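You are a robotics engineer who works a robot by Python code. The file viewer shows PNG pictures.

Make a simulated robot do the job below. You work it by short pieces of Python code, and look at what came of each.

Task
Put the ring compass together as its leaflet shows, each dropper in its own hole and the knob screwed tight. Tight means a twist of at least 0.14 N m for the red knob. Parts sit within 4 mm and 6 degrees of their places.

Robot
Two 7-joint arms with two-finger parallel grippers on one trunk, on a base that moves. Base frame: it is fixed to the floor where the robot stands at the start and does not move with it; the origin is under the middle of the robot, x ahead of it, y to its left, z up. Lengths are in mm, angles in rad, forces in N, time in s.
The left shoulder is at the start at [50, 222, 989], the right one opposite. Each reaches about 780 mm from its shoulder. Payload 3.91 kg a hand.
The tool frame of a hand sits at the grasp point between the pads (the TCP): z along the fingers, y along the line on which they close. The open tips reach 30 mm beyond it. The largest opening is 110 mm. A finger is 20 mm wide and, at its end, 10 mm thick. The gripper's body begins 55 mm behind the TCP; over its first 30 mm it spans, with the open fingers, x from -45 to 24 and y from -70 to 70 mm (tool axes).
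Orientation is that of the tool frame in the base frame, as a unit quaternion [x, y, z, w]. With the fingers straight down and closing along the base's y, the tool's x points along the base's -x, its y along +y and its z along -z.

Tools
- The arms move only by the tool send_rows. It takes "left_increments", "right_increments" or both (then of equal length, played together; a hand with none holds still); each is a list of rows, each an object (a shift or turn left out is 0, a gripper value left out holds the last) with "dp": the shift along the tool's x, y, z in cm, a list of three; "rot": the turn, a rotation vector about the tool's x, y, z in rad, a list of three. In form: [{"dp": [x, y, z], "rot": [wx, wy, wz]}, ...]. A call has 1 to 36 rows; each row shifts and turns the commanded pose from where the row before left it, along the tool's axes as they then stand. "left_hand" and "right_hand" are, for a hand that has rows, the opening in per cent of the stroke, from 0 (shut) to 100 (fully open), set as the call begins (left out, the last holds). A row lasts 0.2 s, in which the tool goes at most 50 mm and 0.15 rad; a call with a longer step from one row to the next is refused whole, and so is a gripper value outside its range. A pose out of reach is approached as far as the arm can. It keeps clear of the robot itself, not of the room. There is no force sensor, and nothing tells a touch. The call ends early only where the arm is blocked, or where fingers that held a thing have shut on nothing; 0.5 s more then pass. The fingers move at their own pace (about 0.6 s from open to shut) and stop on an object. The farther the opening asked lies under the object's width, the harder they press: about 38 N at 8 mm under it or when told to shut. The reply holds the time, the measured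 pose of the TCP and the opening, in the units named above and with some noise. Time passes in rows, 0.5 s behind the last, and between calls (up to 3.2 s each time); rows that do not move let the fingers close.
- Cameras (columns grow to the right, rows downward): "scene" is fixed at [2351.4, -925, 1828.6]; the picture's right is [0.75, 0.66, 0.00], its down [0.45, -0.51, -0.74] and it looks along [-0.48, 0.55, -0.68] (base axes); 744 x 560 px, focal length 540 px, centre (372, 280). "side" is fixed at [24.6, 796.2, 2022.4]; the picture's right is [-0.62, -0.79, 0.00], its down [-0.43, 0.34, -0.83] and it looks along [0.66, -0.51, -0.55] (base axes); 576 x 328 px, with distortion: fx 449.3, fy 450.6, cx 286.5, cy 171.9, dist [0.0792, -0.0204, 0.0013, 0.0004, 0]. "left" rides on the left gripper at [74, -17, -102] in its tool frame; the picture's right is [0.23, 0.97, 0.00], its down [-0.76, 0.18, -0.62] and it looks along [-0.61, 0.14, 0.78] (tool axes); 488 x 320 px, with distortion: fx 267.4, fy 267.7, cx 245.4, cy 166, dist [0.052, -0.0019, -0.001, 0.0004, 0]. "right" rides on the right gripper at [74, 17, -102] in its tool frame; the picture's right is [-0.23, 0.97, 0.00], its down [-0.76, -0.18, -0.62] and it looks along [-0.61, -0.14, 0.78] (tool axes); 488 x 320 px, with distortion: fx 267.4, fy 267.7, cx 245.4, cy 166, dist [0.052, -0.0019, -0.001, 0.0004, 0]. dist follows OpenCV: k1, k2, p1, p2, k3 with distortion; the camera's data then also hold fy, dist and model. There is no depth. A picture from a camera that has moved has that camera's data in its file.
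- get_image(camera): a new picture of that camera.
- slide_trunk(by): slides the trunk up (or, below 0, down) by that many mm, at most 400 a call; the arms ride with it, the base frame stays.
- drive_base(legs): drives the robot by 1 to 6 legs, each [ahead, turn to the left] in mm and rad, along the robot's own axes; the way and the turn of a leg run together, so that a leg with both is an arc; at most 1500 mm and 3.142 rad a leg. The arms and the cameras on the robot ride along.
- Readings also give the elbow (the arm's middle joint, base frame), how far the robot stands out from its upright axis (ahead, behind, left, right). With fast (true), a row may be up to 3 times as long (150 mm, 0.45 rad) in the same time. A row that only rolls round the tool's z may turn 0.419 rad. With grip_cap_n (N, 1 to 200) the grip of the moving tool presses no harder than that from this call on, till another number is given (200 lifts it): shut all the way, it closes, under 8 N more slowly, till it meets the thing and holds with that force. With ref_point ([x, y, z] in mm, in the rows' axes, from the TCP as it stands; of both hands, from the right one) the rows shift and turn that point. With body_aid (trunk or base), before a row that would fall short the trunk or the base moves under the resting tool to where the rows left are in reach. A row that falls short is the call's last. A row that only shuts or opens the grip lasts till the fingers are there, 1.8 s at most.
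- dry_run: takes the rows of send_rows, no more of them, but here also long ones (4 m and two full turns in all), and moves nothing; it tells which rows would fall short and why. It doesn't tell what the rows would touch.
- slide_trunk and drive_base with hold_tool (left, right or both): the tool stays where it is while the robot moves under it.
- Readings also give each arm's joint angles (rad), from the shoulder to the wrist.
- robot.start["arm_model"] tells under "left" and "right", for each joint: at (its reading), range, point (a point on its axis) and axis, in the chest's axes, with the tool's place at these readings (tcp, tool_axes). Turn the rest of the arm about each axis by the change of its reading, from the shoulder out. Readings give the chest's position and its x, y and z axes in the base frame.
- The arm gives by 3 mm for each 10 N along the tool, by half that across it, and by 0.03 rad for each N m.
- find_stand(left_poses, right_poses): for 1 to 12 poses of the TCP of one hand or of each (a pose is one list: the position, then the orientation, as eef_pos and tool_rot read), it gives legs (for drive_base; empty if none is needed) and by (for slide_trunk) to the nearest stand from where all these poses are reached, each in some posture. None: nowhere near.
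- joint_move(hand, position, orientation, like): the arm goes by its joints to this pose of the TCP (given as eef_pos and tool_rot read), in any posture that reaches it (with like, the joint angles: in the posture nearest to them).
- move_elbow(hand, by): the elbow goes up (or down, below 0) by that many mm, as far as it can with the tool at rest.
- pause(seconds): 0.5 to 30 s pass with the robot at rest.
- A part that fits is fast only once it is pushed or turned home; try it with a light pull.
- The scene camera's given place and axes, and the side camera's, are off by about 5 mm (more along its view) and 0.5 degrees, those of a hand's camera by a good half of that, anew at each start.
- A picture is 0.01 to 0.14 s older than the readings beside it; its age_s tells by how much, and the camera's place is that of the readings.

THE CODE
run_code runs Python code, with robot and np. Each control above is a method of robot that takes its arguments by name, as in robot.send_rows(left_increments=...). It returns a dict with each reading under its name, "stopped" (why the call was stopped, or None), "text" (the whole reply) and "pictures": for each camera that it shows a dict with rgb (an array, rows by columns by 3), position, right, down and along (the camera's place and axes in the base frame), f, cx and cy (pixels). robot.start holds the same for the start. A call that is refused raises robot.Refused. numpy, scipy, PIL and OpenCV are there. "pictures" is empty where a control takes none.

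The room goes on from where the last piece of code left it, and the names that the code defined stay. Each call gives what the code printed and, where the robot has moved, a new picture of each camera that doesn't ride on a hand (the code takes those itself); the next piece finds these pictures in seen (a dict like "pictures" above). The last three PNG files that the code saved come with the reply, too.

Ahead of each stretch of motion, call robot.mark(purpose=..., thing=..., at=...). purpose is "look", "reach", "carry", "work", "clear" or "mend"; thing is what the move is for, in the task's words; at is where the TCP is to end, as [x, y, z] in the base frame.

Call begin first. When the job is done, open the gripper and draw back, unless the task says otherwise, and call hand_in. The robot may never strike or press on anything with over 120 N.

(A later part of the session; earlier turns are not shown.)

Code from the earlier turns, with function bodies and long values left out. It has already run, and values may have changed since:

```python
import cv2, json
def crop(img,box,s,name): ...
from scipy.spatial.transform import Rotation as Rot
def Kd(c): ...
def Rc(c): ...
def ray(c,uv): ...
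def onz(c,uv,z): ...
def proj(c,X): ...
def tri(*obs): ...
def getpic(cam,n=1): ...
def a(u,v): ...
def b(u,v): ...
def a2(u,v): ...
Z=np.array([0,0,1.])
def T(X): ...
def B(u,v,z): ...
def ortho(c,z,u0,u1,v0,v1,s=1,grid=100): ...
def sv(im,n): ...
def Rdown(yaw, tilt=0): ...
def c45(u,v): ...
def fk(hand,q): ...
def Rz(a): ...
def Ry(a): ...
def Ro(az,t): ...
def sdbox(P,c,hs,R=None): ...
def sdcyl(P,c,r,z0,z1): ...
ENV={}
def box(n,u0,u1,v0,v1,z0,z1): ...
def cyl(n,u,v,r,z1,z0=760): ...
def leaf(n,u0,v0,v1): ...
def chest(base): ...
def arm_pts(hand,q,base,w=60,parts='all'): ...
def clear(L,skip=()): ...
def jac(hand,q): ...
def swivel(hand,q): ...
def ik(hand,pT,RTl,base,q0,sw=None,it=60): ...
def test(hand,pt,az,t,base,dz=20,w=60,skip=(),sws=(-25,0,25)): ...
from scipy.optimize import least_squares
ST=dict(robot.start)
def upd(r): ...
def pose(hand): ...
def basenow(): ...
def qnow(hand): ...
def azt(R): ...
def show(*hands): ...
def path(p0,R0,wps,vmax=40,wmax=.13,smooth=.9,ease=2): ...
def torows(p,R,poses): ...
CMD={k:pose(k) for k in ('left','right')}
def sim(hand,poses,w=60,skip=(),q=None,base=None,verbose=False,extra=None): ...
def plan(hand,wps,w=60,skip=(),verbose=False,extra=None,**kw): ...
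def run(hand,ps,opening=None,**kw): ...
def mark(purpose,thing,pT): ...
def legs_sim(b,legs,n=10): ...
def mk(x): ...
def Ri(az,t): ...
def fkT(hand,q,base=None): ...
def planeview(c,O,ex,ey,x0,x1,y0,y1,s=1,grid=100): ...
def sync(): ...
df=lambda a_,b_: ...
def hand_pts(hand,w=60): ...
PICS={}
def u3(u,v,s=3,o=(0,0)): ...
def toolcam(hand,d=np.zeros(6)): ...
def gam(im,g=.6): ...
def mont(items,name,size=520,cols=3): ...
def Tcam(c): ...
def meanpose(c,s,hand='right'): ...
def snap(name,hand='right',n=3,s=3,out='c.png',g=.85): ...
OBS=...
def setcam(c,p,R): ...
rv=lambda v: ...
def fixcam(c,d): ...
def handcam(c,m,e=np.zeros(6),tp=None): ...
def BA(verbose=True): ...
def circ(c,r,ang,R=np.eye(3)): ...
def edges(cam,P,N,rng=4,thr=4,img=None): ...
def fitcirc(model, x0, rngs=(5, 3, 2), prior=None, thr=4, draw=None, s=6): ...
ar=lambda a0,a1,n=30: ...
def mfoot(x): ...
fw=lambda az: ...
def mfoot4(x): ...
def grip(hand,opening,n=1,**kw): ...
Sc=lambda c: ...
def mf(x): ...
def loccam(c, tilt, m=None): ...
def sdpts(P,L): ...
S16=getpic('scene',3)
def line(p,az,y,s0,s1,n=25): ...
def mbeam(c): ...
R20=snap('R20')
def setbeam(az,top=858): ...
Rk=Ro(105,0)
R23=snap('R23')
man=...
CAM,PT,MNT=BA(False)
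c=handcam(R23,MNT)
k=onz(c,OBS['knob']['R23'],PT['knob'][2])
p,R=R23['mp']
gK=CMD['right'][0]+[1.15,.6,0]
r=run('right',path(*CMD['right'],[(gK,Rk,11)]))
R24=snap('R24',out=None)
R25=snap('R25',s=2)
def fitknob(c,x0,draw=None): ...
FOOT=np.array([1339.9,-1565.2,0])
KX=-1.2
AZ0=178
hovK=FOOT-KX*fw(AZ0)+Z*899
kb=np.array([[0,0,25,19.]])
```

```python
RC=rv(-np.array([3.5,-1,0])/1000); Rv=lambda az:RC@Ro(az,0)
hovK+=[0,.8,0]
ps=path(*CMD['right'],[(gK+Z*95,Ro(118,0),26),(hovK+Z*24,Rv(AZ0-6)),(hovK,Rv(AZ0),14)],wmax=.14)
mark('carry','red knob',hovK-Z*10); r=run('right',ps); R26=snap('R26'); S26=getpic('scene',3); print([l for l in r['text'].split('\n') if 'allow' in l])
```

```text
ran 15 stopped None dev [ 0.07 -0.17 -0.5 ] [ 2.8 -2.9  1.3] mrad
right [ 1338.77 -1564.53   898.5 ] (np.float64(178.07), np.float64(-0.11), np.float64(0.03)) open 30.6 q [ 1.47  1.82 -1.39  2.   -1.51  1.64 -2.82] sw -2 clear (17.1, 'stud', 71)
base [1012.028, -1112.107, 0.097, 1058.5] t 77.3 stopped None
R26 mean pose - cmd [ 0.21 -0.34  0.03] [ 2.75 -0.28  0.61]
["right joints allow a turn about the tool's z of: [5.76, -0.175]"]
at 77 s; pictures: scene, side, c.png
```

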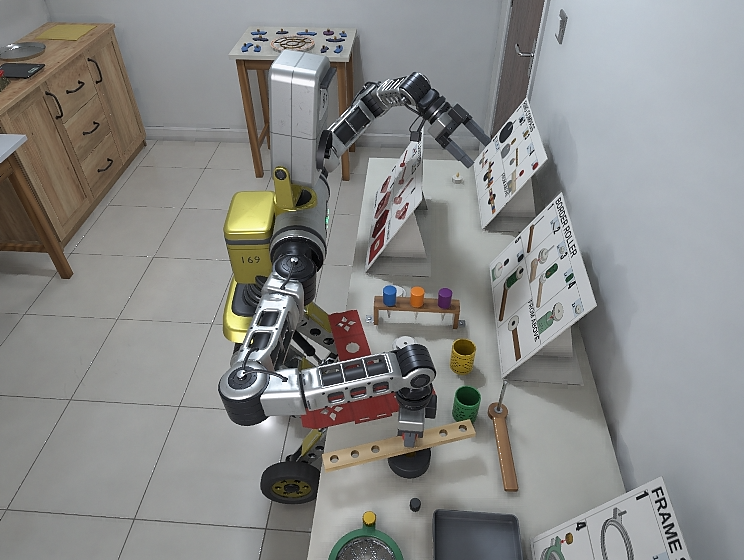

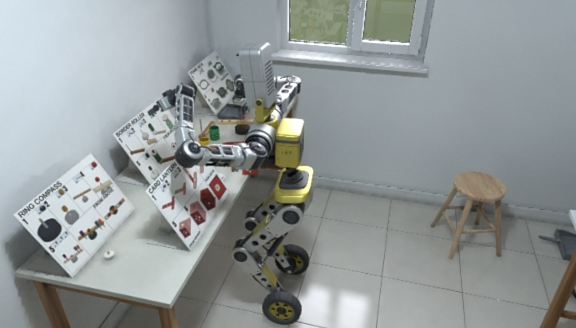

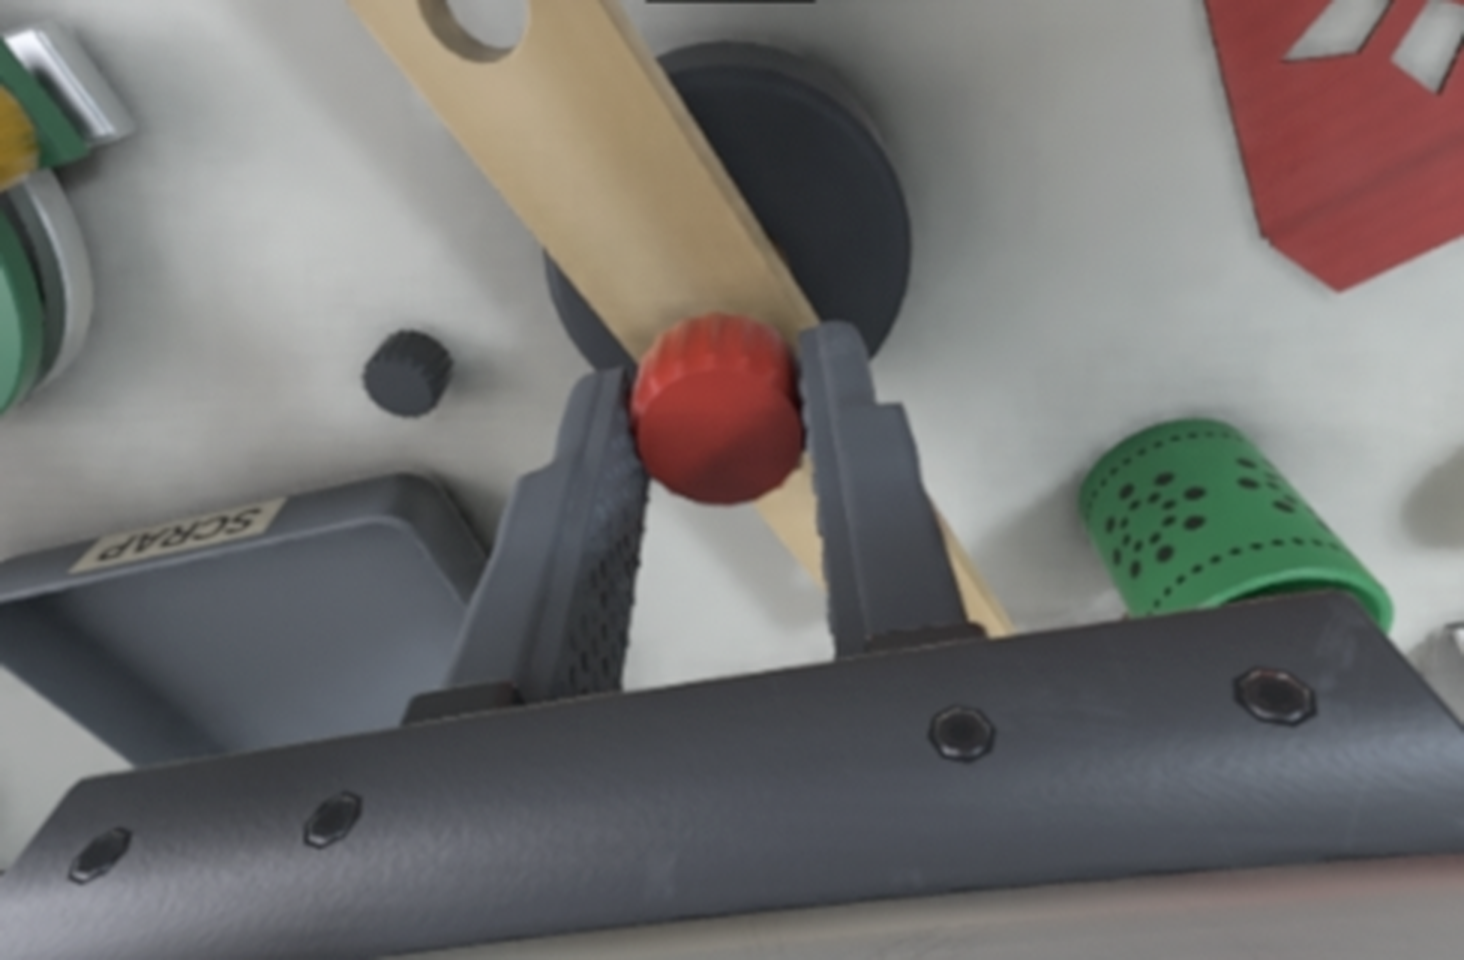

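```python
c=handcam(R26,MNT); p,R=R26['mp']
xf=fitcirc(lambda x:[(c,circ(x[:3],45,ar(45,100,25))),(c,circ(x[:3],45,ar(-90,-45,20))),(c,circ(x[:3]-27.4*Z,45,ar(125,195,25)))],[1340,-1565,805.7],draw='a.png',prior=lambda x:(x[2]-805.7)*2)
xk=fitknob(c,[1340,-1565,p[2]-16.3],'b.png'); print(p,xf-xk)
print('black',onz(c,u3(404,386),794.7))
```

```text
fit [ 1342.43 -1565.69   805.9 ] med res 0.08 n 62
fit [ 1341.26 -1565.4    881.48] med res 0.12 n 60
[ 1338.92 -1564.7    899.03] [  1.17  -0.28 -75.58]
black [ 1356.43 -1666.21   794.7 ]
at 77 s; pictures: a.png, b.png
```

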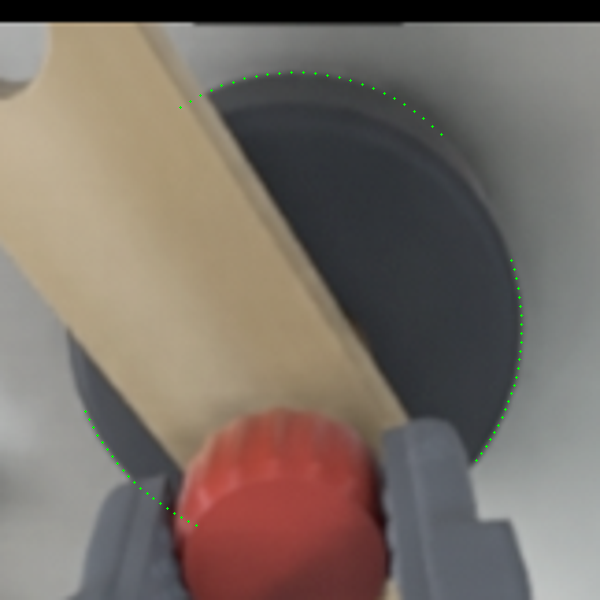

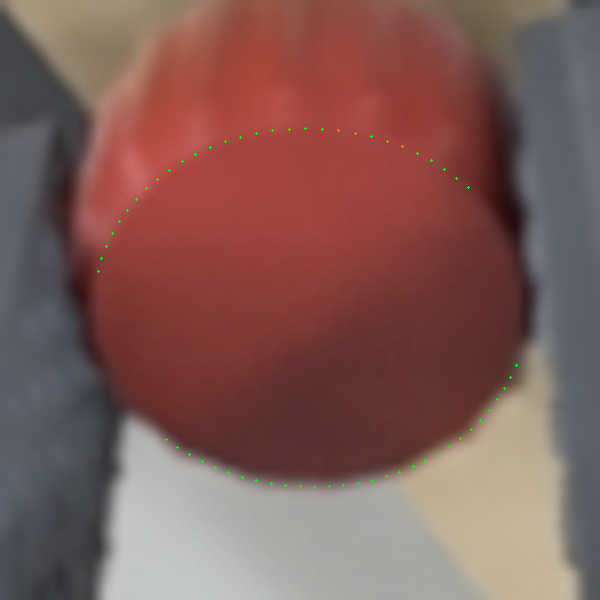

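```python
OBS['footc']={'R26':tuple(proj(c,xf))}; OBS['black']['R26']=u3(404,386)
arcs={'R8':[(-70,100)],'R9':[(-120,120)],'R13':[(-100,55),(140,190)],'R15':[(-50,80)],'R20':[(-90,-20),(65,115)],'R22':[(-85,-20),(60,120)]}
for n,A in arcs.items():
    cc=handcam(PICS[n],MNT); x=fitcirc(lambda x:[(cc,circ(x[:3],45,ar(*k))) for k in A],[1340,-1565,805.7]); OBS['footc'][n]=tuple(proj(cc,x))
cc=Sc(S16); x=fitcirc(lambda x:[(cc,circ([x[0],x[1],805.7],45,ar(5,175))),(cc,circ([x[0],x[1],778.3],45,ar(-175,-5)))],[1340,-1565]); OBS['footc']['S']=tuple(proj(cc,[*x,805.7]))
CAM,PT,MNT=BA(False); print(PT['footc'],PT['stud2'],PT['knob'])
c=handcam(R26,MNT); p,R=R26['mp']
f_=onz(c,OBS['footc']['R26'],805.7); xk=fitknob(c,[1340,-1565,p[2]-16.3]); k_=onz(c,proj(c,xk),p[2]-16.5); print('foot',f_,'knob',k_,'tcp',p, R.T@(k_-p))
```

```text
fit [ 1340.86 -1565.55   805.76] med res 0.07 n 30
fit [ 1340.9  -1565.51   805.95] med res 0.09 n 30
fit [ 1340.38 -1564.78   805.35] med res 0.05 n 60
fit [ 1340.18 -1565.23   805.08] med res 0.03 n 28
fit [ 1339.97 -1565.64   805.23] med res 0.06 n 59
fit [ 1339.23 -1566.03   805.71] med res 0.05 n 60
fit [ 1340.21 -1565.01] med res 0.11 n 60
cost 54.118617183278616 S [-3.65  2.02 -4.23  4.42  4.65  1.72] D [-1.16 -0.51  0.33 -4.44  1.9   1.48] 
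mount [ 0.17  3.62  4.39  4.79  0.87 -1.54] +- [0.33 0.29 0.78 1.59 1.98 1.26] finger [-0.2 -0.5]
[ 1340.05 -1565.69   808.55] [ 1339.44 -1565.75   856.72] [ 1378.63 -1478.15   795.74]
fit [ 1341.25 -1565.39   881.23] med res 0.11 n 61
foot [ 1342.41 -1565.73   805.7 ] knob [ 1340.39 -1565.12   882.53] tcp [ 1338.92 -1564.7    899.03] [-1.5  -0.35 16.5 ]
at 77 s; pictures: none, as the robot has not moved
```

```python
p1=CMD['right'][0]+[1.2,-.5,0]
ps=path(*CMD['right'],[(p1-Z*4,None,5),([p1[0],p1[1],886.5],None,4)],smooth=.3)
r=run('right',ps); R27=snap('R27',s=2)
def tfeat(cA,cB,mask=None):
    pass
c=handcam(R27,MNT); p,R=R27['mp']
xf=fitcirc(lambda x:[(c,circ(x[:3],45,ar(45,100,25))),(c,circ(x[:3],45,ar(-90,-45,20))),(c,circ(x[:3]-27.4*Z,45,ar(125,195,25)))],[1341,-1565,805.7],prior=lambda x:(x[2]-805.7)*.2)
xk=fitknob(c,[1341,-1565,p[2]-16.3]); print(p,xf-xk)
```

```text
ran 5 stopped None dev [ 1.98 -1.03 -0.1 ] [ 4.  -5.4 -0.6] mrad
right [ 1341.88 -1565.89   886.4 ] (np.float64(177.96), np.float64(-0.25), np.float64(-0.04)) open 30.6 q [ 1.45  1.82 -1.41  2.   -1.53  1.59 -2.82] sw 0 clear (5.7, 'beam', 72)
base [1012.149, -1111.948, 0.097, 1058.6] t 78.6 stopped None
R27 mean pose - cmd [ 1.19 -1.47  0.99] [ 4.08 -3.68 -0.67]
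fit [ 1342.73 -1567.     805.76] med res 0.12 n 61
fit [ 1339.85 -1565.39   874.5 ] med res 0.19 n 58
[ 1341.09 -1566.33   887.49] [  2.88  -1.61 -68.73]
at 79 s; pictures: scene, side, c.png
```

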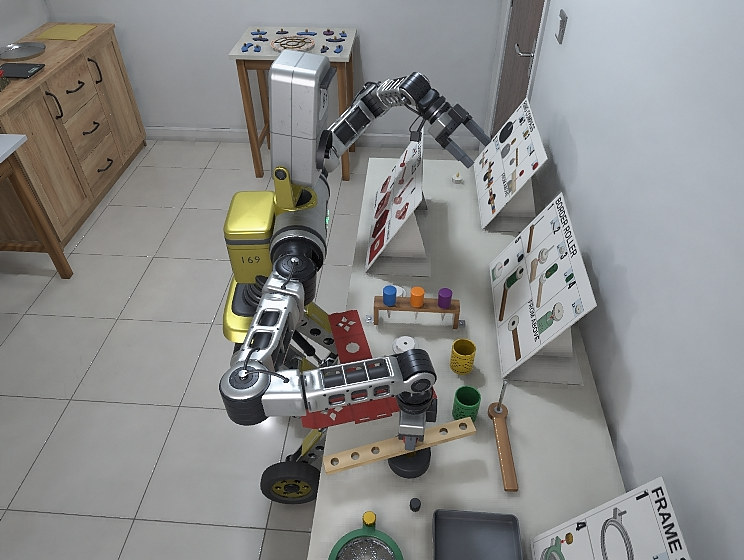

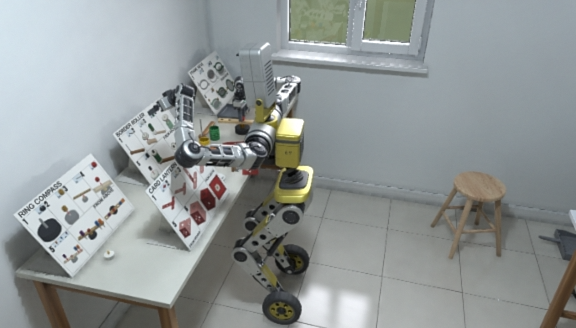

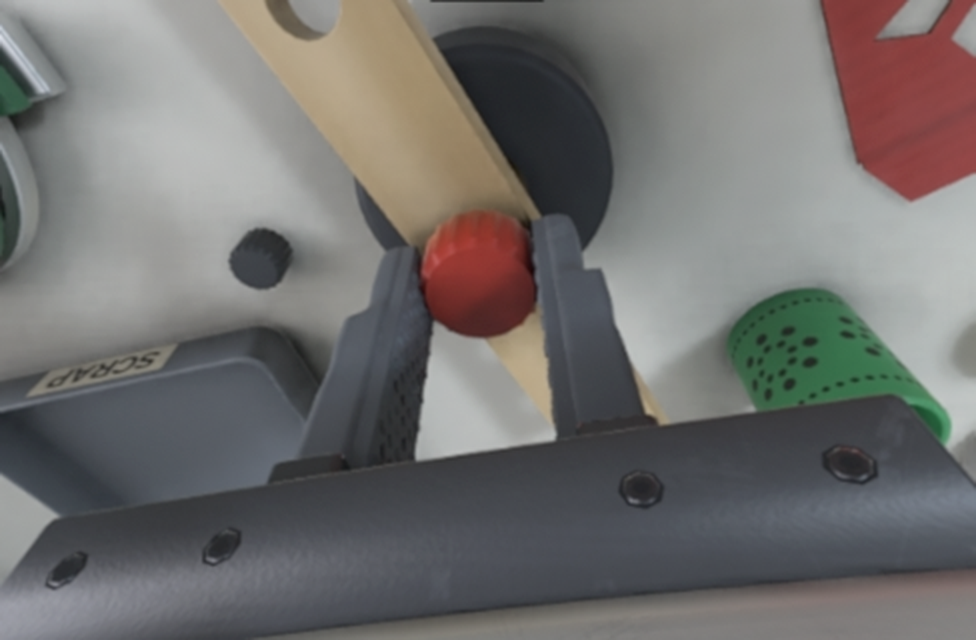

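```python
mont([(gam(R26['rgb']),195,90,90),(gam(R27['rgb']),195,90,90),(df(R27['rgb'],R26['rgb']),195,90,90)],'a.png')
S27=getpic('scene',3); mont([(gam(S26['rgb'],.8),315,360,170),(gam(S27['rgb'],.8),315,360,170)],'b.png',760,2)
def surf(c,uv):
    o,v=ray(c,uv); col=cv2.blur(c['rgb'],(9,9))[int(uv[1]),int(uv[0])].astype(int)
    X=onz(c,uv,779.8)
    if X[1]>-1500 and X[0]<1410 and col[0]>col[1]+12 and col[0]-col[1]>2*(col[1]-col[2]) and np.linalg.norm(X[:2]-FOOT[:2])>95: return X
    g=np.array([1463.4,-1447.5]); a_=v[:2]@v[:2]; b_=(o[:2]-g)@v[:2]; cc=(o[:2]-g)@(o[:2]-g)-30**2; D_=b_*b_-a_*cc
    if D_>0:
        X=o+v*(-b_-np.sqrt(D_))/a_
        if 783<X[2]<842 and np.sqrt(D_/a_)>10: return X
    if abs(v[0])>.05:
        X=o+v*(1392-o[0])/v[0]
        if -1830<X[1]<-1725 and 775<X[2]<808: return X
    return None
def vo(A,Bp,cA=None):
    cA=cA or handcam(A,MNT); cB=handcam(Bp,MNT); gA=cv2.cvtColor(A['rgb'],cv2.COLOR_RGB2GRAY); gB=cv2.cvtColor(Bp['rgb'],cv2.COLOR_RGB2GRAY)
    P=[p for p in cv2.goodFeaturesToTrack(gA,200,.02,4)[:,0] if p[1]<255-p[0]*.14]; X=[surf(cA,p) for p in P]; P=np.float32([p for p,x in zip(P,X) if x is not None]); X=np.array([x for x in X if x is not None])
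    Q,st,_=cv2.calcOpticalFlowPyrLK(gA,gB,P,proj(cB,X).astype(np.float32),winSize=(11,11),maxLevel=1,flags=cv2.OPTFLOW_USE_INITIAL_FLOW); ok=st[:,0]>0
    s=least_squares(lambda e:np.r_[((proj(handcam(Bp,MNT,e),X[ok])-Q[ok])/.15).ravel(),e[:3]/2,e[3:]/3],np.zeros(6),loss='cauchy')
    print('vo n',ok.sum(),'corr',s.x,'med',round(np.median(np.abs(s.fun))*.15,2)); p,R=Bp['mp']; return p+s.x[:3],rv(s.x[3:]/1000)@R
p,R=vo(R26,R27); print(p-R26['mp'][0], R27['cmd'][0]-R26['cmd'][0])
```

```text
vo n 72 corr [-0.39  1.43 -0.24  0.16 -1.16 -0.39] med 0.11
[  1.78  -0.2  -11.78] [  1.2  -0.5 -12.5]
at 79 s; pictures: a.png, b.png
```

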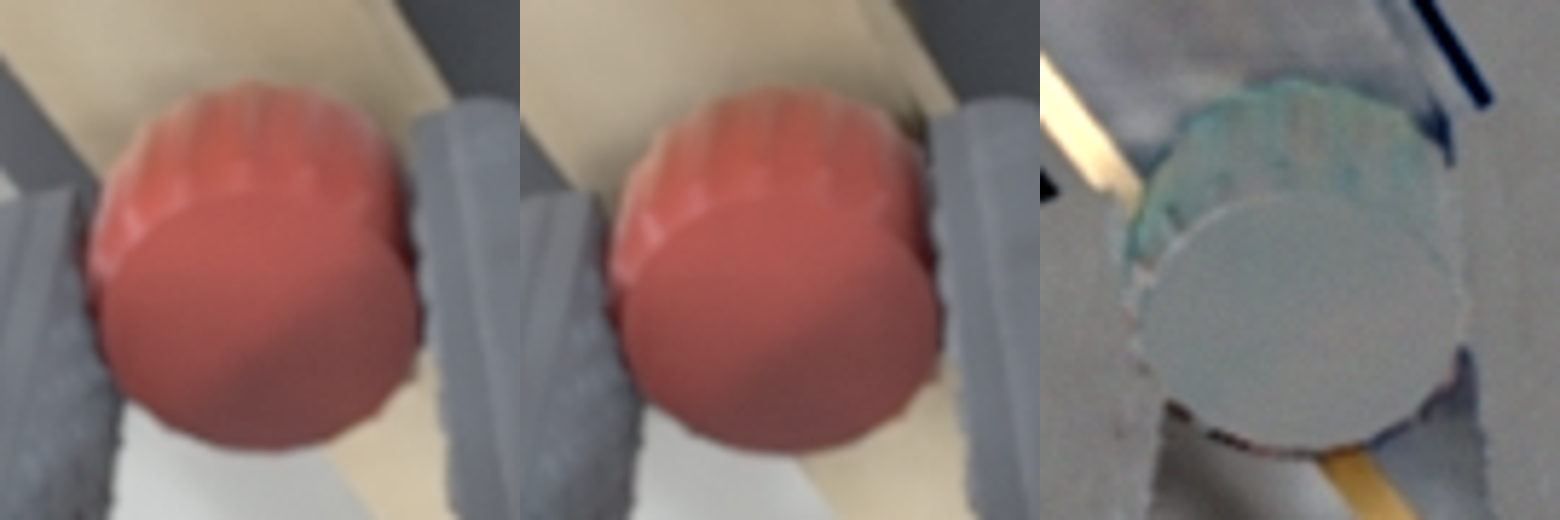

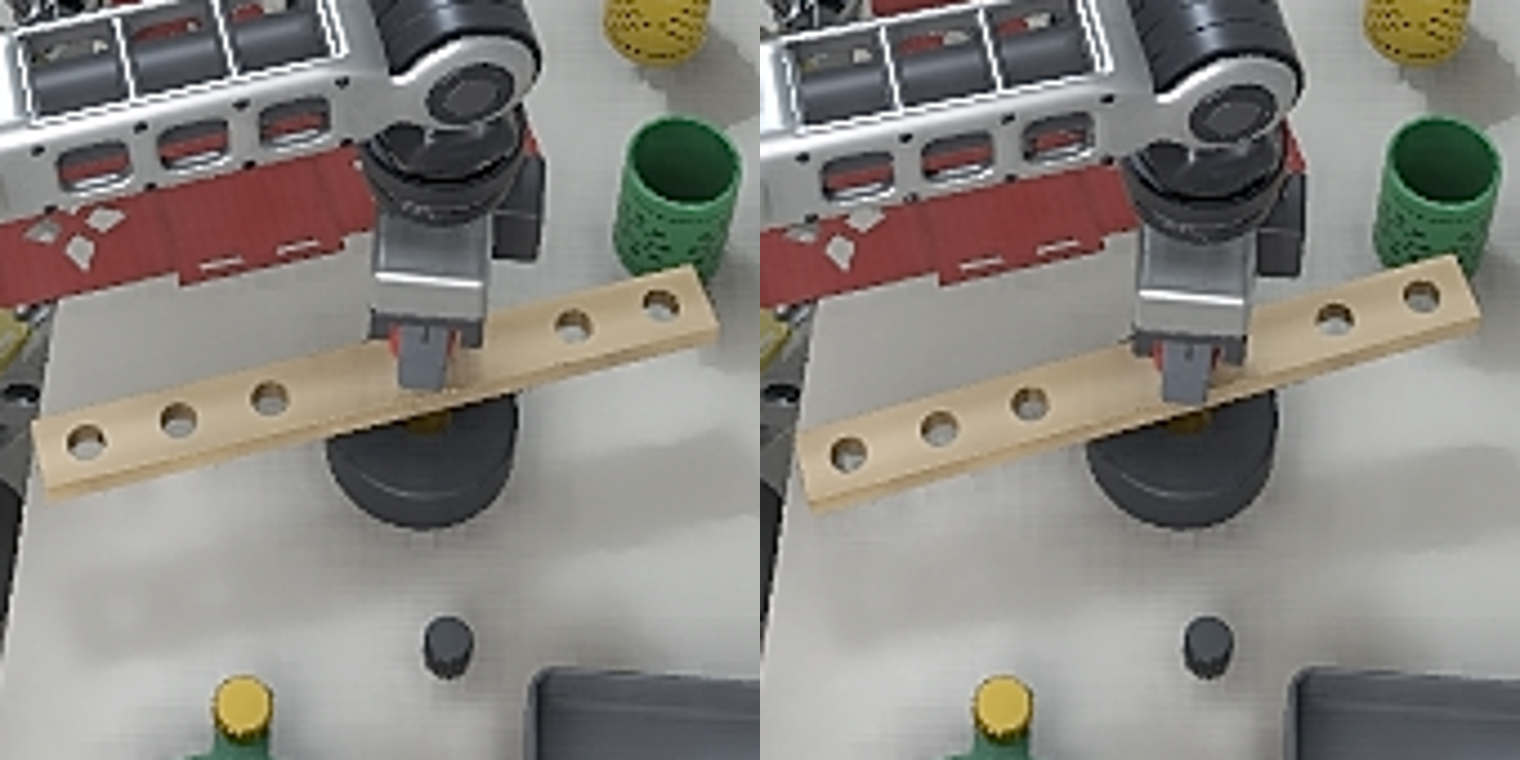

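```python
HS=np.array([114,72,-72,-114,-156.])
def beampose(Sp,x0,draw=None):
    cc=Sc(Sp)
    def m(x):
        R=Rz(np.radians(x[2]))@Ry(-np.radians(x[3])); o=np.array([x[0],x[1],849.6+abs(x[3])*.26])
        L=[(cc,circ(o+s*R[:,0],8.3,ar(0,345,24),R)) for s in HS[[0,1,3,4]]]
        for s0,s1 in ((-172,-70),(60,125)):
            for y,z in ((17,0),(-17,-16)): L.append((cc,o+np.linspace(s0,s1,15)[:,None]*R[:,0]+y*R[:,1]+z*R[:,2]))
        return L
    return fitcirc(m,x0,rngs=(2.5,1.5,1),draw=draw,prior=lambda x:x[3]/4)
bp26=beampose(S26,[1340,-1565,18,0]); bp=beampose(S27,[1340,-1565,19,3])
def screwpath(axis,az0,az1,z0,z1,kx,step=.148):
    n=int(np.ceil(abs(np.radians(az1-az0))/step)); return [(np.r_[axis[:2],z0+(z1-z0)*s]-kx*fw(az0+(az1-az0)*s),Rv(az0+(az1-az0)*s)) for s in np.arange(1,n+1)/n]
KX=-1.0; AX=CMD['right'][0]+KX*fw(AZ0)
mark('work','red knob',np.r_[AX[:2],884])
r=run('right',screwpath(AX,178,95,886.5,884.8,KX)); R28=snap('R28',s=2); S28=getpic('scene',3); bp=beampose(S28,bp,'a.png')
```

```text
fit [ 1339.55 -1566.02    18.64     0.14] med res 0.19 n 157
fit [ 1339.61 -1566.32    19.05     3.3 ] med res 0.18 n 157
ran 10 stopped None dev [ 0.93 -2.01  1.2 ] [-0.8 -5.6  7.1] mrad
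right [ 1341.74 -1565.91   886.  ] (np.float64(95.41), np.float64(-0.27), np.float64(-0.24)) open 30.2 q [ 1.48  1.82 -1.44  2.   -1.54  1.59 -1.38] sw 0 clear (6.2, 'beam', 72)
base [1011.888, -1112.126, 0.097, 1060.7] t 81.0 stopped None
R28 mean pose - cmd [-0.   -1.65  2.1 ] [-0.97 -4.87  5.57]
fit [ 1339.6  -1566.29    19.04     3.31] med res 0.18 n 157
at 81 s; pictures: scene, side, c.png, a.png
```

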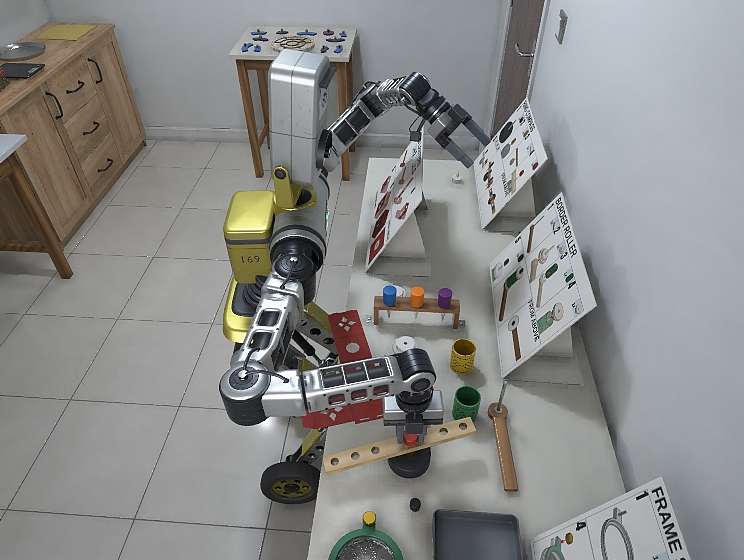

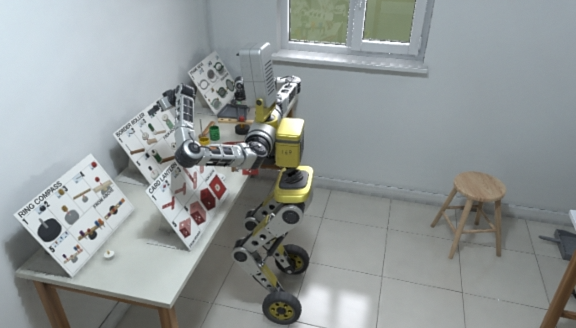

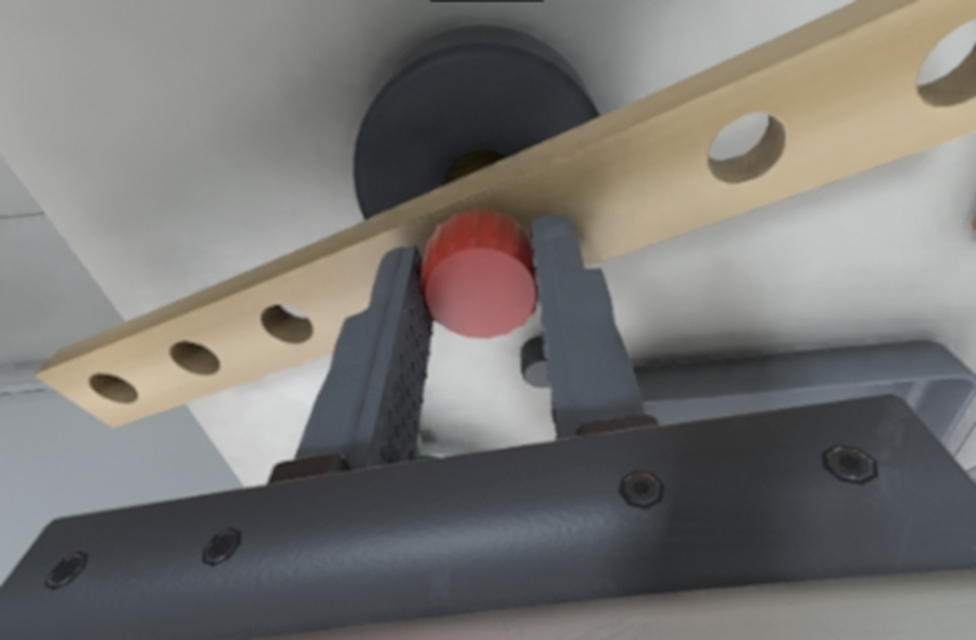

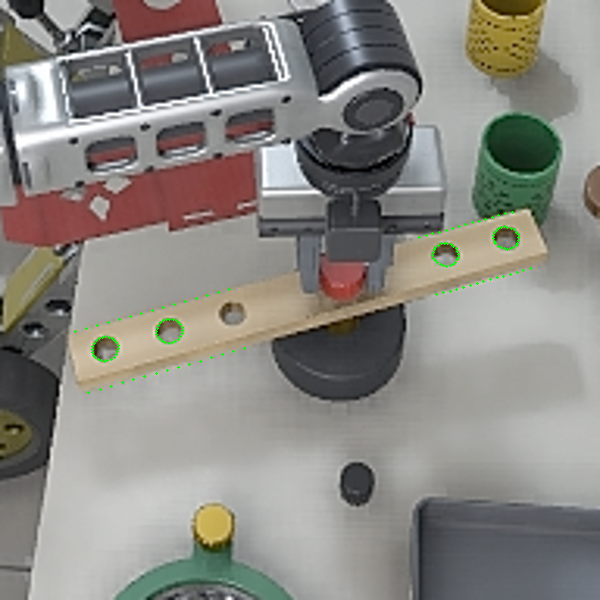

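```python
def footrel(Rp_,baz,draw=None):
    c=handcam(Rp_,MNT); p,R=Rp_['mp']; az=np.degrees(np.arctan2(*(c['position']-p)[1::-1]))
    def vis(X):
        o=c['position']; ok=np.ones(len(X),bool)
        for z in (833,851):
            Y=o+(X-o)*((z-o[2])/(X[:,2]-o[2]))[:,None]; ok&=np.abs((Y-FOOT)@fw(baz+90))>20
        return ok&(proj(c,X)[:,1]<118)
    segs=[]
    for dz,A in ((0,ar(az+62,az+125,25)),(0,ar(az-125,az-62,25)),(-27.4,ar(az-45,az+45,40))):
        ok=vis(circ([1340.5,-1565.7,805.7+dz],45,A)); idx=np.where(ok)[0]
        for g in np.split(idx,np.where(np.diff(idx)>1)[0]+1):
            if len(g)>3: segs.append((dz,A[g]))
    x=fitcirc(lambda x:[(c,circ(x[:3]+dz*Z,45,A)) for dz,A in segs],[1340.5,-1565.7,805.7],draw=draw); print('  tcp-foot',p-x)
footrel(R27,19);footrel(R28,19)
az=95; k=29
for az1,z1 in ((15,884.3),(-65,883.8),(-145,883.3)):
    r=run('right',screwpath(AX,az,az1,CMD['right'][0][2],z1,KX)); az=az1
    Rk_=snap('R%d'%k,s=2); Sk=getpic('scene',3); PICS['S%d'%k]=Sk; k+=1
    chg=np.abs(Sk['rgb'][445:475,320:365].astype(int)-S28['rgb'][445:475,320:365]).mean(); bp=beampose(Sk,bp,'a.png'); print('change',chg); footrel(Rk_,bp[2])
    if r['stopped'] or chg>14 or abs(bp[2]-19)>1.5: break
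```

```text
fit [ 1342.72 -1567.02   805.87] med res 0.07 n 48
  tcp-foot [-1.64  0.69 81.62]
fit [ 1340.46 -1567.16   805.08] med res 0.1 n 55
  tcp-foot [ 0.35  1.62 81.82]
ran 10 stopped None dev [-1.54 -0.82  2.3 ] [1.9 1.4 6.4] mrad
right [ 1340.32 -1565.46   886.6 ] (np.float64(15.36), np.float64(-0.15), np.float64(-0.05)) open 30.2 q [ 1.45  1.81 -1.42  2.   -1.53  1.59  0.02] sw 0 clear (6.0, 'beam', 72)
base [1011.729, -1112.006, 0.097, 1060.5] t 83.3 stopped None
R29 mean pose - cmd [-2.14 -1.46  2.61] [0.53 1.72 4.87]
fit [ 1339.64 -1566.31    19.02     3.3 ] med res 0.18 n 157
change 1.4834567901234568
fit [ 1337.98 -1566.05   806.06] med res 0.06 n 58
  tcp-foot [ 1.74 -0.05 80.85]
ran 10 stopped None dev [-0.94  0.42  2.6 ] [2.5 3.4 2.5] mrad
right [ 1340.39 -1565.38   886.4 ] (np.float64(-64.86), np.float64(-0.06), np.float64(-0.25)) open 30.2 q [ 1.43  1.81 -1.41  2.   -1.53  1.58  1.42] sw 1 clear (5.7, 'beam', 71)
base [1011.569, -1111.885, 0.097, 1060.8] t 85.6 stopped None
R30 mean pose - cmd [-1.15  0.67  3.14] [2.27 2.89 1.21]
fit [ 1339.64 -1566.27    19.       3.29] med res 0.18 n 157
change 1.6402469135802469
fit [ 1339.84 -1563.4    805.58] med res 0.1 n 50
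  tcp-foot [ 0.33 -1.73 81.36]
ran 10 stopped None dev [ 0.32 -0.05  2.8 ] [ 3.5 -1.   6.8] mrad
right [ 1340.4  -1565.52   886.1 ] (np.float64(-144.61), np.float64(0.0), np.float64(-0.0)) open 30.2 q [ 1.38  1.82 -1.36  2.   -1.52  1.57  2.81] sw 2 clear (4.5, 'beam', 71)
base [1011.614, -1111.165, 0.097, 1059.0] t 87.9 stopped None
R31 mean pose - cmd [0.75 0.26 3.12] [ 3.45 -1.6   5.45]
fit [ 1339.65 -1566.3     18.98     3.29] med res 0.21 n 157
change 2.00320987654321
fit [ 1342.53 -1564.85   805.79] med res 0.07 n 42
  tcp-foot [-1.7  -0.36 80.63]
at 88 s; pictures: scene, side, c.png, a.png
```

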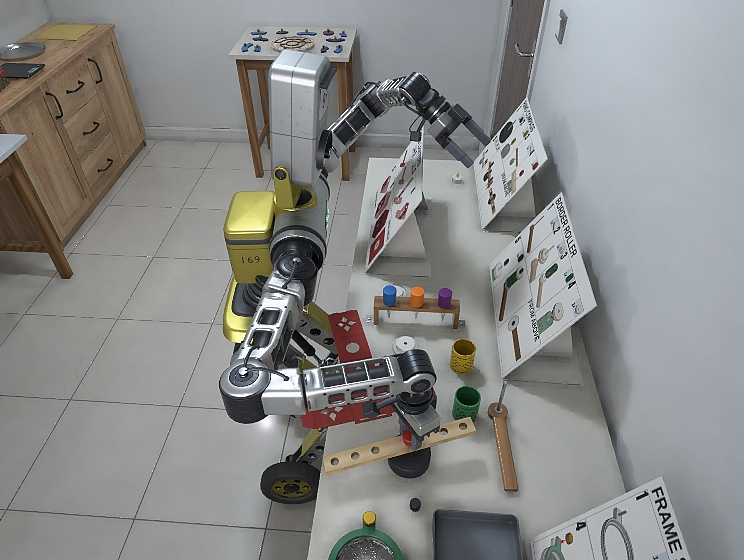

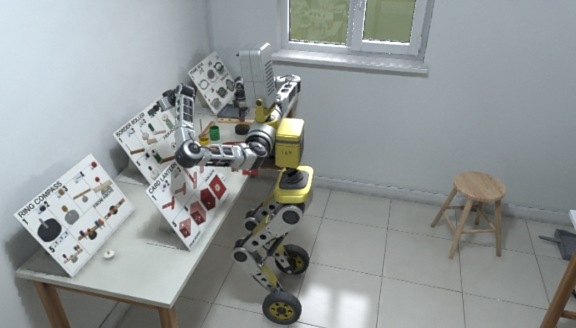

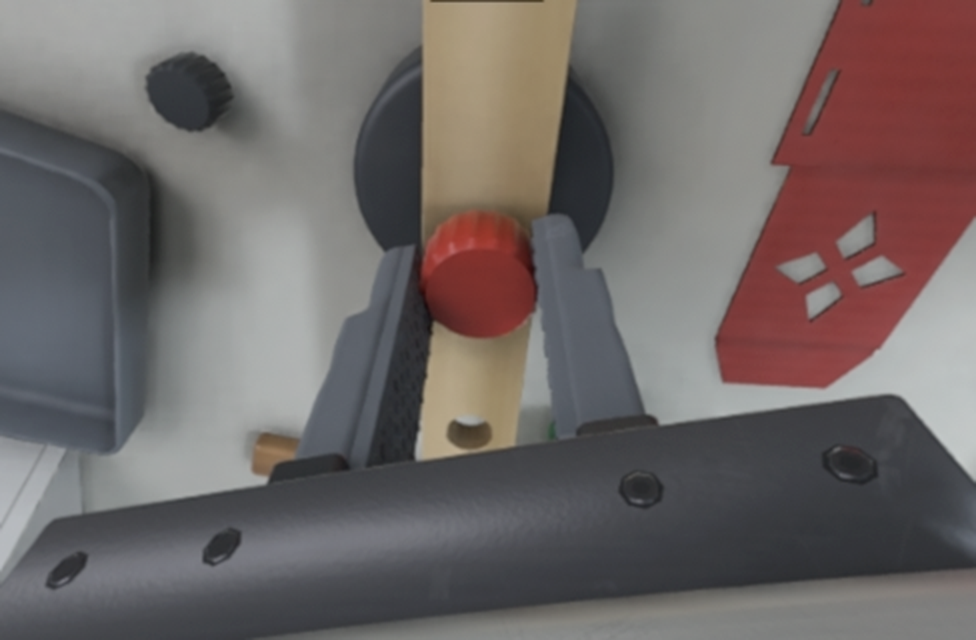

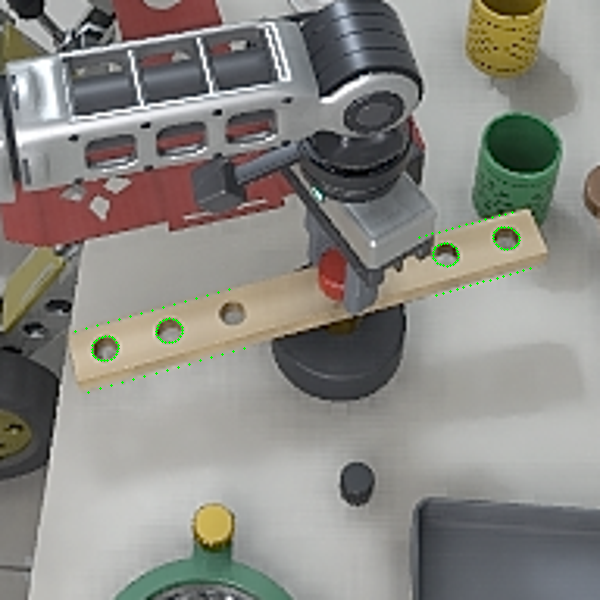

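```python
def rollpath(p,az0,az1,step=.41):
    tot=abs(np.radians(az1-az0)); n=2
    while True:
        w=np.ones(n); w[0]=w[-1]=.6
        if w.sum()*step>=tot: break
        n+=1
    return [(np.array(p),Rv(az0+(az1-az0)*s)) for s in np.cumsum(w)/w.sum()]
def torows(p,R,poses):
    rows=[]
    for p1,R1 in poses:
        rows.append({'dp':[round(float(x),7) for x in R.T@(p1-p)/10],'rot':[round(float(x),7) for x in Rot.from_matrix(R.T@R1).as_rotvec()]}); p,R=p1,R1
    return rows
def rewind(az_now,az_new,z,cap=25):
    pA=np.r_[AX[:2],z]; mark('work','red knob',pA)
    run('right',[(np.r_[CMD['right'][0][:2],z],Rv(az_now))]*2,opening=42); assert ST['right_opening']>38
    r=run('right',[(pA,Rv(az_now))]+rollpath(pA,az_now,az_new)); assert r['stopped'] is None
    global k
    c=snap('R%d'%k,out='b.png',s=2); k+=1; footrel(c,bp[2]); print('knob in hand',fitknob(loccam(c,0),[-.5,0,-16.5]))
    grip('right',0,grip_cap_n=cap)
def turn(az0,az1,z):
    global k,bp
    pA=np.r_[AX[:2],z]; r=run('right',[(pA,Rv(az0))]+rollpath(pA,az0,az1,.36))
    c=snap('R%d'%k,s=2); Sk=getpic('scene',3); PICS['S%d'%k]=Sk; k+=1
    chg=np.abs(Sk['rgb'][445:475,320:365].astype(int)-PICS['Slast']['rgb'][445:475,320:365]).mean(); PICS['Slast']=Sk; old=bp; bp=beampose(Sk,bp,'a.png'); print('change',chg); footrel(c,bp[2])
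    return not(r['stopped'] or chg>14 or abs(bp[2]-old[2])>1.5)
PICS['Slast']=Sk
rewind(-145,178,886.6)
for a0_,a1_,z in ((178,70,884.6),(70,-38,884.1),(-38,-145,883.7)):
    if not turn(a0_,a1_,z): break
```

```text
ran 2 stopped None dev [-0.21  0.73 -2.4 ] [ 3.5 -1.   6.8] mrad
right [ 1339.87 -1564.74   884.2 ] (np.float64(-144.61), np.float64(0.0), np.float64(-0.0)) open 42.3 q [ 1.38  1.83 -1.36  2.   -1.52  1.57  2.81] sw 2 clear (5.6, 'beam', 71)
base [1011.751, -1111.646, 0.097, 1058.9] t 88.4 stopped None
ran 16 stopped None dev [-0.21  0.41 -0.9 ] [ 2.8 -2.9  5.7] mrad
right [ 1340.69 -1564.48   885.7 ] (np.float64(178.33), np.float64(-0.11), np.float64(0.03)) open 42.3 q [ 1.49  1.82 -1.46  2.   -1.54  1.59 -2.83] sw 0 clear (7.0, 'beam', 83)
base [1010.778, -1113.92, 0.097, 1061.7] t 92.1 stopped None
R32 mean pose - cmd [-0.83 -0.29 -0.99] [ 3.81 -2.79  4.63]
fit [ 1341.3  -1565.89   806.09] med res 0.09 n 42
  tcp-foot [-1.23  0.7  79.52]
fit [ -2.23   0.36 -16.62] med res 0.12 n 59
knob in hand [ -2.23   0.36 -16.62]
right [ 1340.83 -1564.46   885.8 ] (np.float64(178.33), np.float64(-0.11), np.float64(0.03)) open 31.0 q [ 1.49  1.82 -1.46  2.   -1.54  1.59 -2.83] sw 0 clear (6.1, 'beam', 83)
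base [1010.778, -1113.92, 0.097, 1061.7] t 92.9 stopped None
ran 8 stopped None dev [-0.83  0.26  0.4 ] [-2.8 -0.8  3.6] mrad
right [ 1340.07 -1564.64   885.  ] (np.float64(70.2), np.float64(-0.34), np.float64(-0.11)) open 30.6 q [ 1.45  1.82 -1.42  2.   -1.54  1.59 -0.94] sw 1 clear (5.7, 'beam', 84)
base [1010.338, -1113.838, 0.097, 1061.6] t 94.9 stopped None
R33 mean pose - cmd [-1.14 -0.43  0.33] [-1.54 -0.23  1.96]
fit [ 1339.65 -1566.28    18.94     3.31] med res 0.19 n 156
change 1.5758024691358026
fit [ 1338.87 -1566.25   805.36] med res 0.13 n 51
  tcp-foot [ 0.89  0.93 79.57]
ran 8 stopped None dev [-0.85  0.9   1.  ] [3.1 1.8 5.9] mrad
right [ 1340.05 -1564.     885.1 ] (np.float64(-37.66), np.float64(-0.11), np.float64(-0.12)) open 30.6 q [ 1.43  1.82 -1.41  2.   -1.53  1.58  0.94] sw 1 clear (3.4, 'beam', 72)
base [1010.646, -1112.439, 0.097, 1059.6] t 96.9 stopped None
R34 mean pose - cmd [-1.71  0.25  1.12] [3.84 1.57 6.27]
fit [ 1339.66 -1566.15    18.89     3.44] med res 0.22 n 147
change 1.4469135802469135
fit [ 1338.69 -1563.47   806.26] med res 0.09 n 53
  tcp-foot [ 0.5  -1.17 78.96]
ran 7 stopped None dev [ 0.94 -0.71  0.1 ] [ 3.5 -3.   2.4] mrad
right [ 1341.84 -1565.61   883.8 ] (np.float64(-144.86), np.float64(-0.09), np.float64(0.07)) open 30.6 q [ 1.38  1.82 -1.36  2.   -1.52  1.57  2.81] sw 2 clear (3.9, 'beam', 71)
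base [1011.451, -1111.544, 0.097, 1058.9] t 98.6 stopped None
R35 mean pose - cmd [ 0.45 -0.59  0.9 ] [ 4.98 -3.22  2.1 ]
fit [ 1339.65 -1566.23    18.99     3.21] med res 0.2 n 155
change 1.3298765432098765
fit [ 1342.79 -1565.36   805.85] med res 0.06 n 42
  tcp-foot [-1.44 -0.12 78.75]
at 99 s; pictures: scene, side, b.png, c.png, a.png
```

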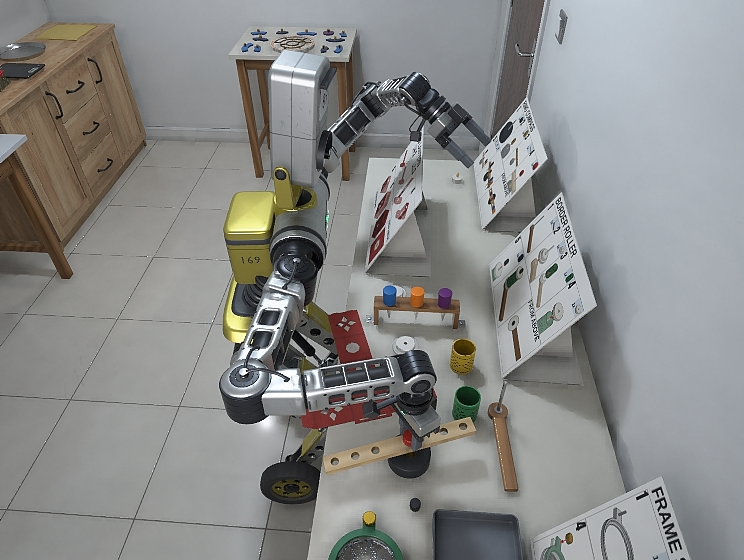

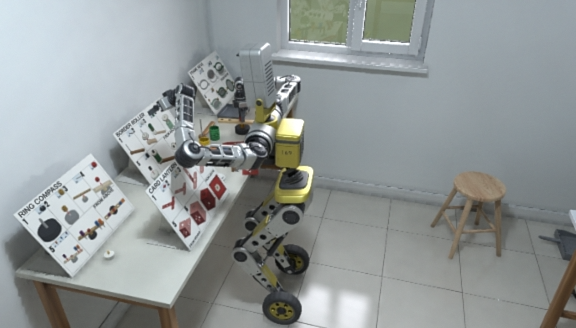

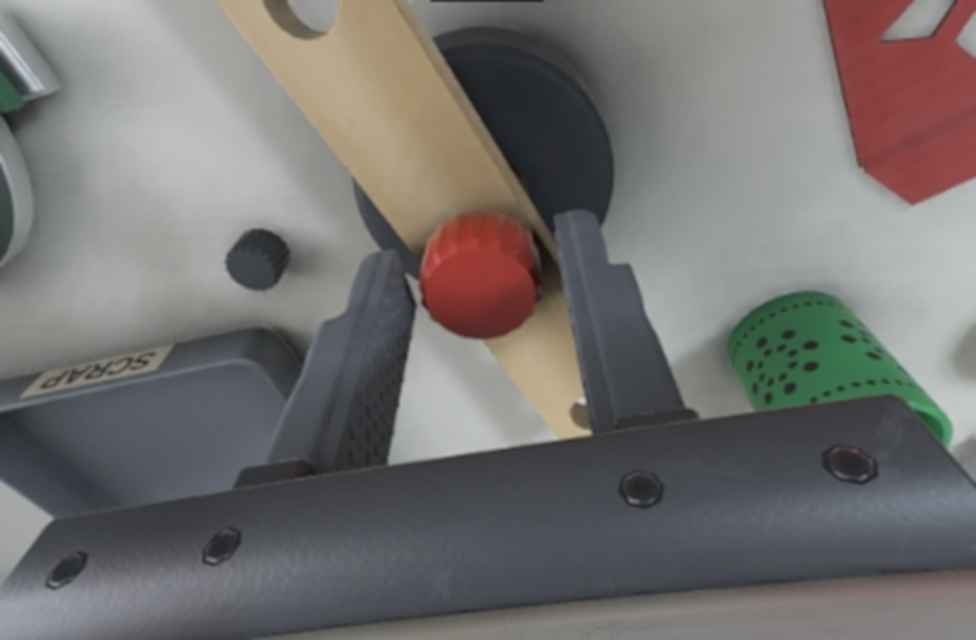

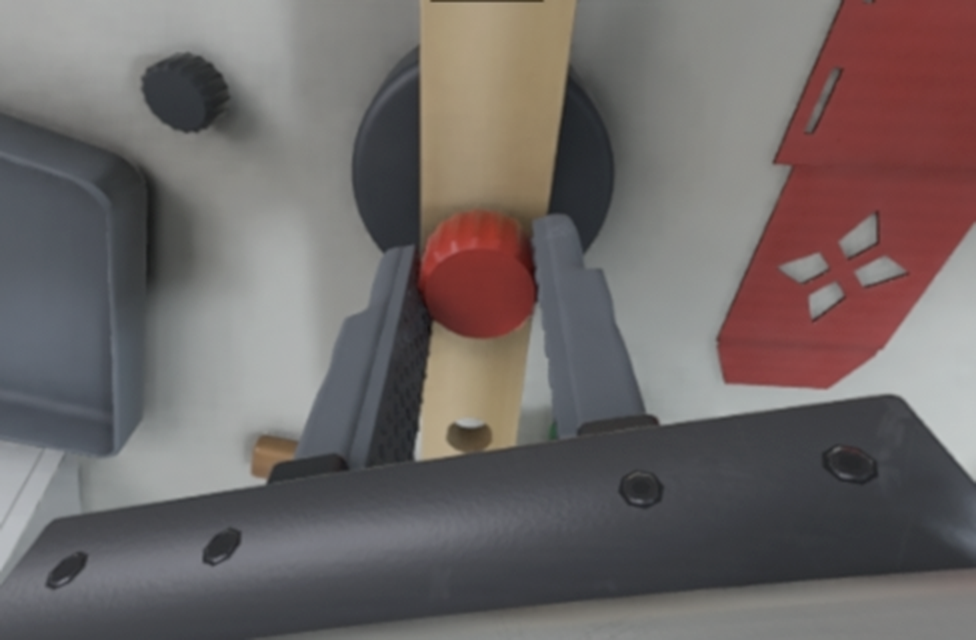

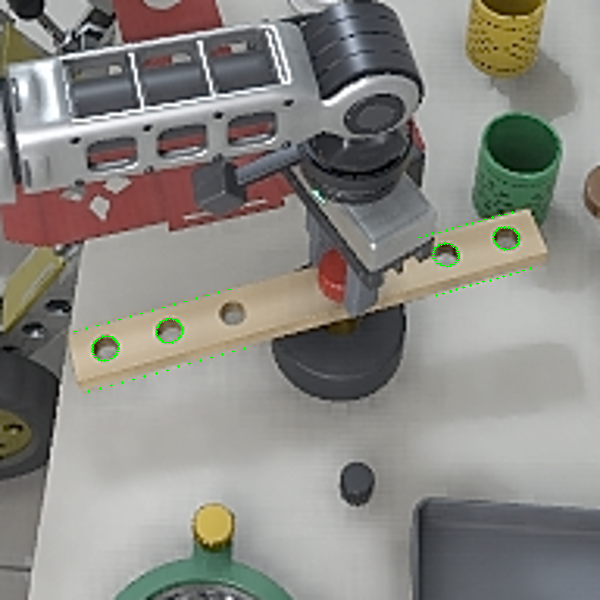

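```python
rewind(-145,178,885.4)
for a0_,a1_,z in ((178,70,883.2),(70,-38,882.7),(-38,-145,882.3)):
    if not turn(a0_,a1_,z): break
```

```text
ran 2 stopped None dev [ 1.   -0.63 -1.7 ] [ 5.5 -1.   2.4] mrad
right [ 1341.9  -1565.53   883.7 ] (np.float64(-144.86), np.float64(-0.07), np.float64(-0.09)) open 41.6 q [ 1.38  1.82 -1.36  2.   -1.52  1.57  2.81] sw 2 clear (5.3, 'beam', 71)
base [1011.69, -1111.725, 0.097, 1058.8] t 99.1 stopped None
ran 16 stopped None dev [ 0.7  -0.53 -1.8 ] [ 5.4 -1.7  7.6] mrad
right [ 1341.6  -1565.43   883.6 ] (np.float64(178.44), np.float64(-0.04), np.float64(-0.11)) open 41.6 q [ 1.43  1.82 -1.41  2.   -1.53  1.58 -2.83] sw 1 clear (5.6, 'beam', 83)
base [1012.94, -1113.553, 0.097, 1061.2] t 102.7 stopped None
R36 mean pose - cmd [ 0.17 -0.37 -1.19] [ 6.26 -0.66  7.79]
fit [ 1342.48 -1566.49   805.97] med res 0.09 n 43
  tcp-foot [-1.41  1.23 78.24]
fit [  1.87  -0.15 -11.41] med res 0.14 n 57
knob in hand [  1.87  -0.15 -11.41]
right [ 1341.74 -1565.91   883.6 ] (np.float64(178.44), np.float64(-0.04), np.float64(-0.11)) open 31.4 q [ 1.43  1.82 -1.41  2.   -1.53  1.58 -2.83] sw 1 clear (4.7, 'beam', 83)
base [1012.94, -1113.553, 0.097, 1061.2] t 103.7 stopped None
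ran 8 stopped None dev [-0.72 -1.58 -0.5 ] [ 4.1 -2.9  8. ] mrad
right [ 1340.18 -1566.48   882.7 ] (np.float64(70.46), np.float64(0.07), np.float64(-0.09)) open 31.3 q [ 1.41  1.82 -1.4   2.   -1.53  1.57 -0.95] sw 1 clear (4.0, 'beam', 71)
base [1012.72, -1113.511, 0.097, 1061.3] t 105.8 stopped None
R37 mean pose - cmd [-1.36 -1.85  0.53] [ 2.92 -3.01  7.25]
fit [ 1339.67 -1566.1     20.52     3.34] med res 0.18 n 156
change 12.318765432098765
fit [ 1338.63 -1567.74   805.8 ] med res 0.09 n 55
  tcp-foot [ 0.91  1.   77.93]
at 106 s; pictures: scene, side, b.png, c.png, a.png
```

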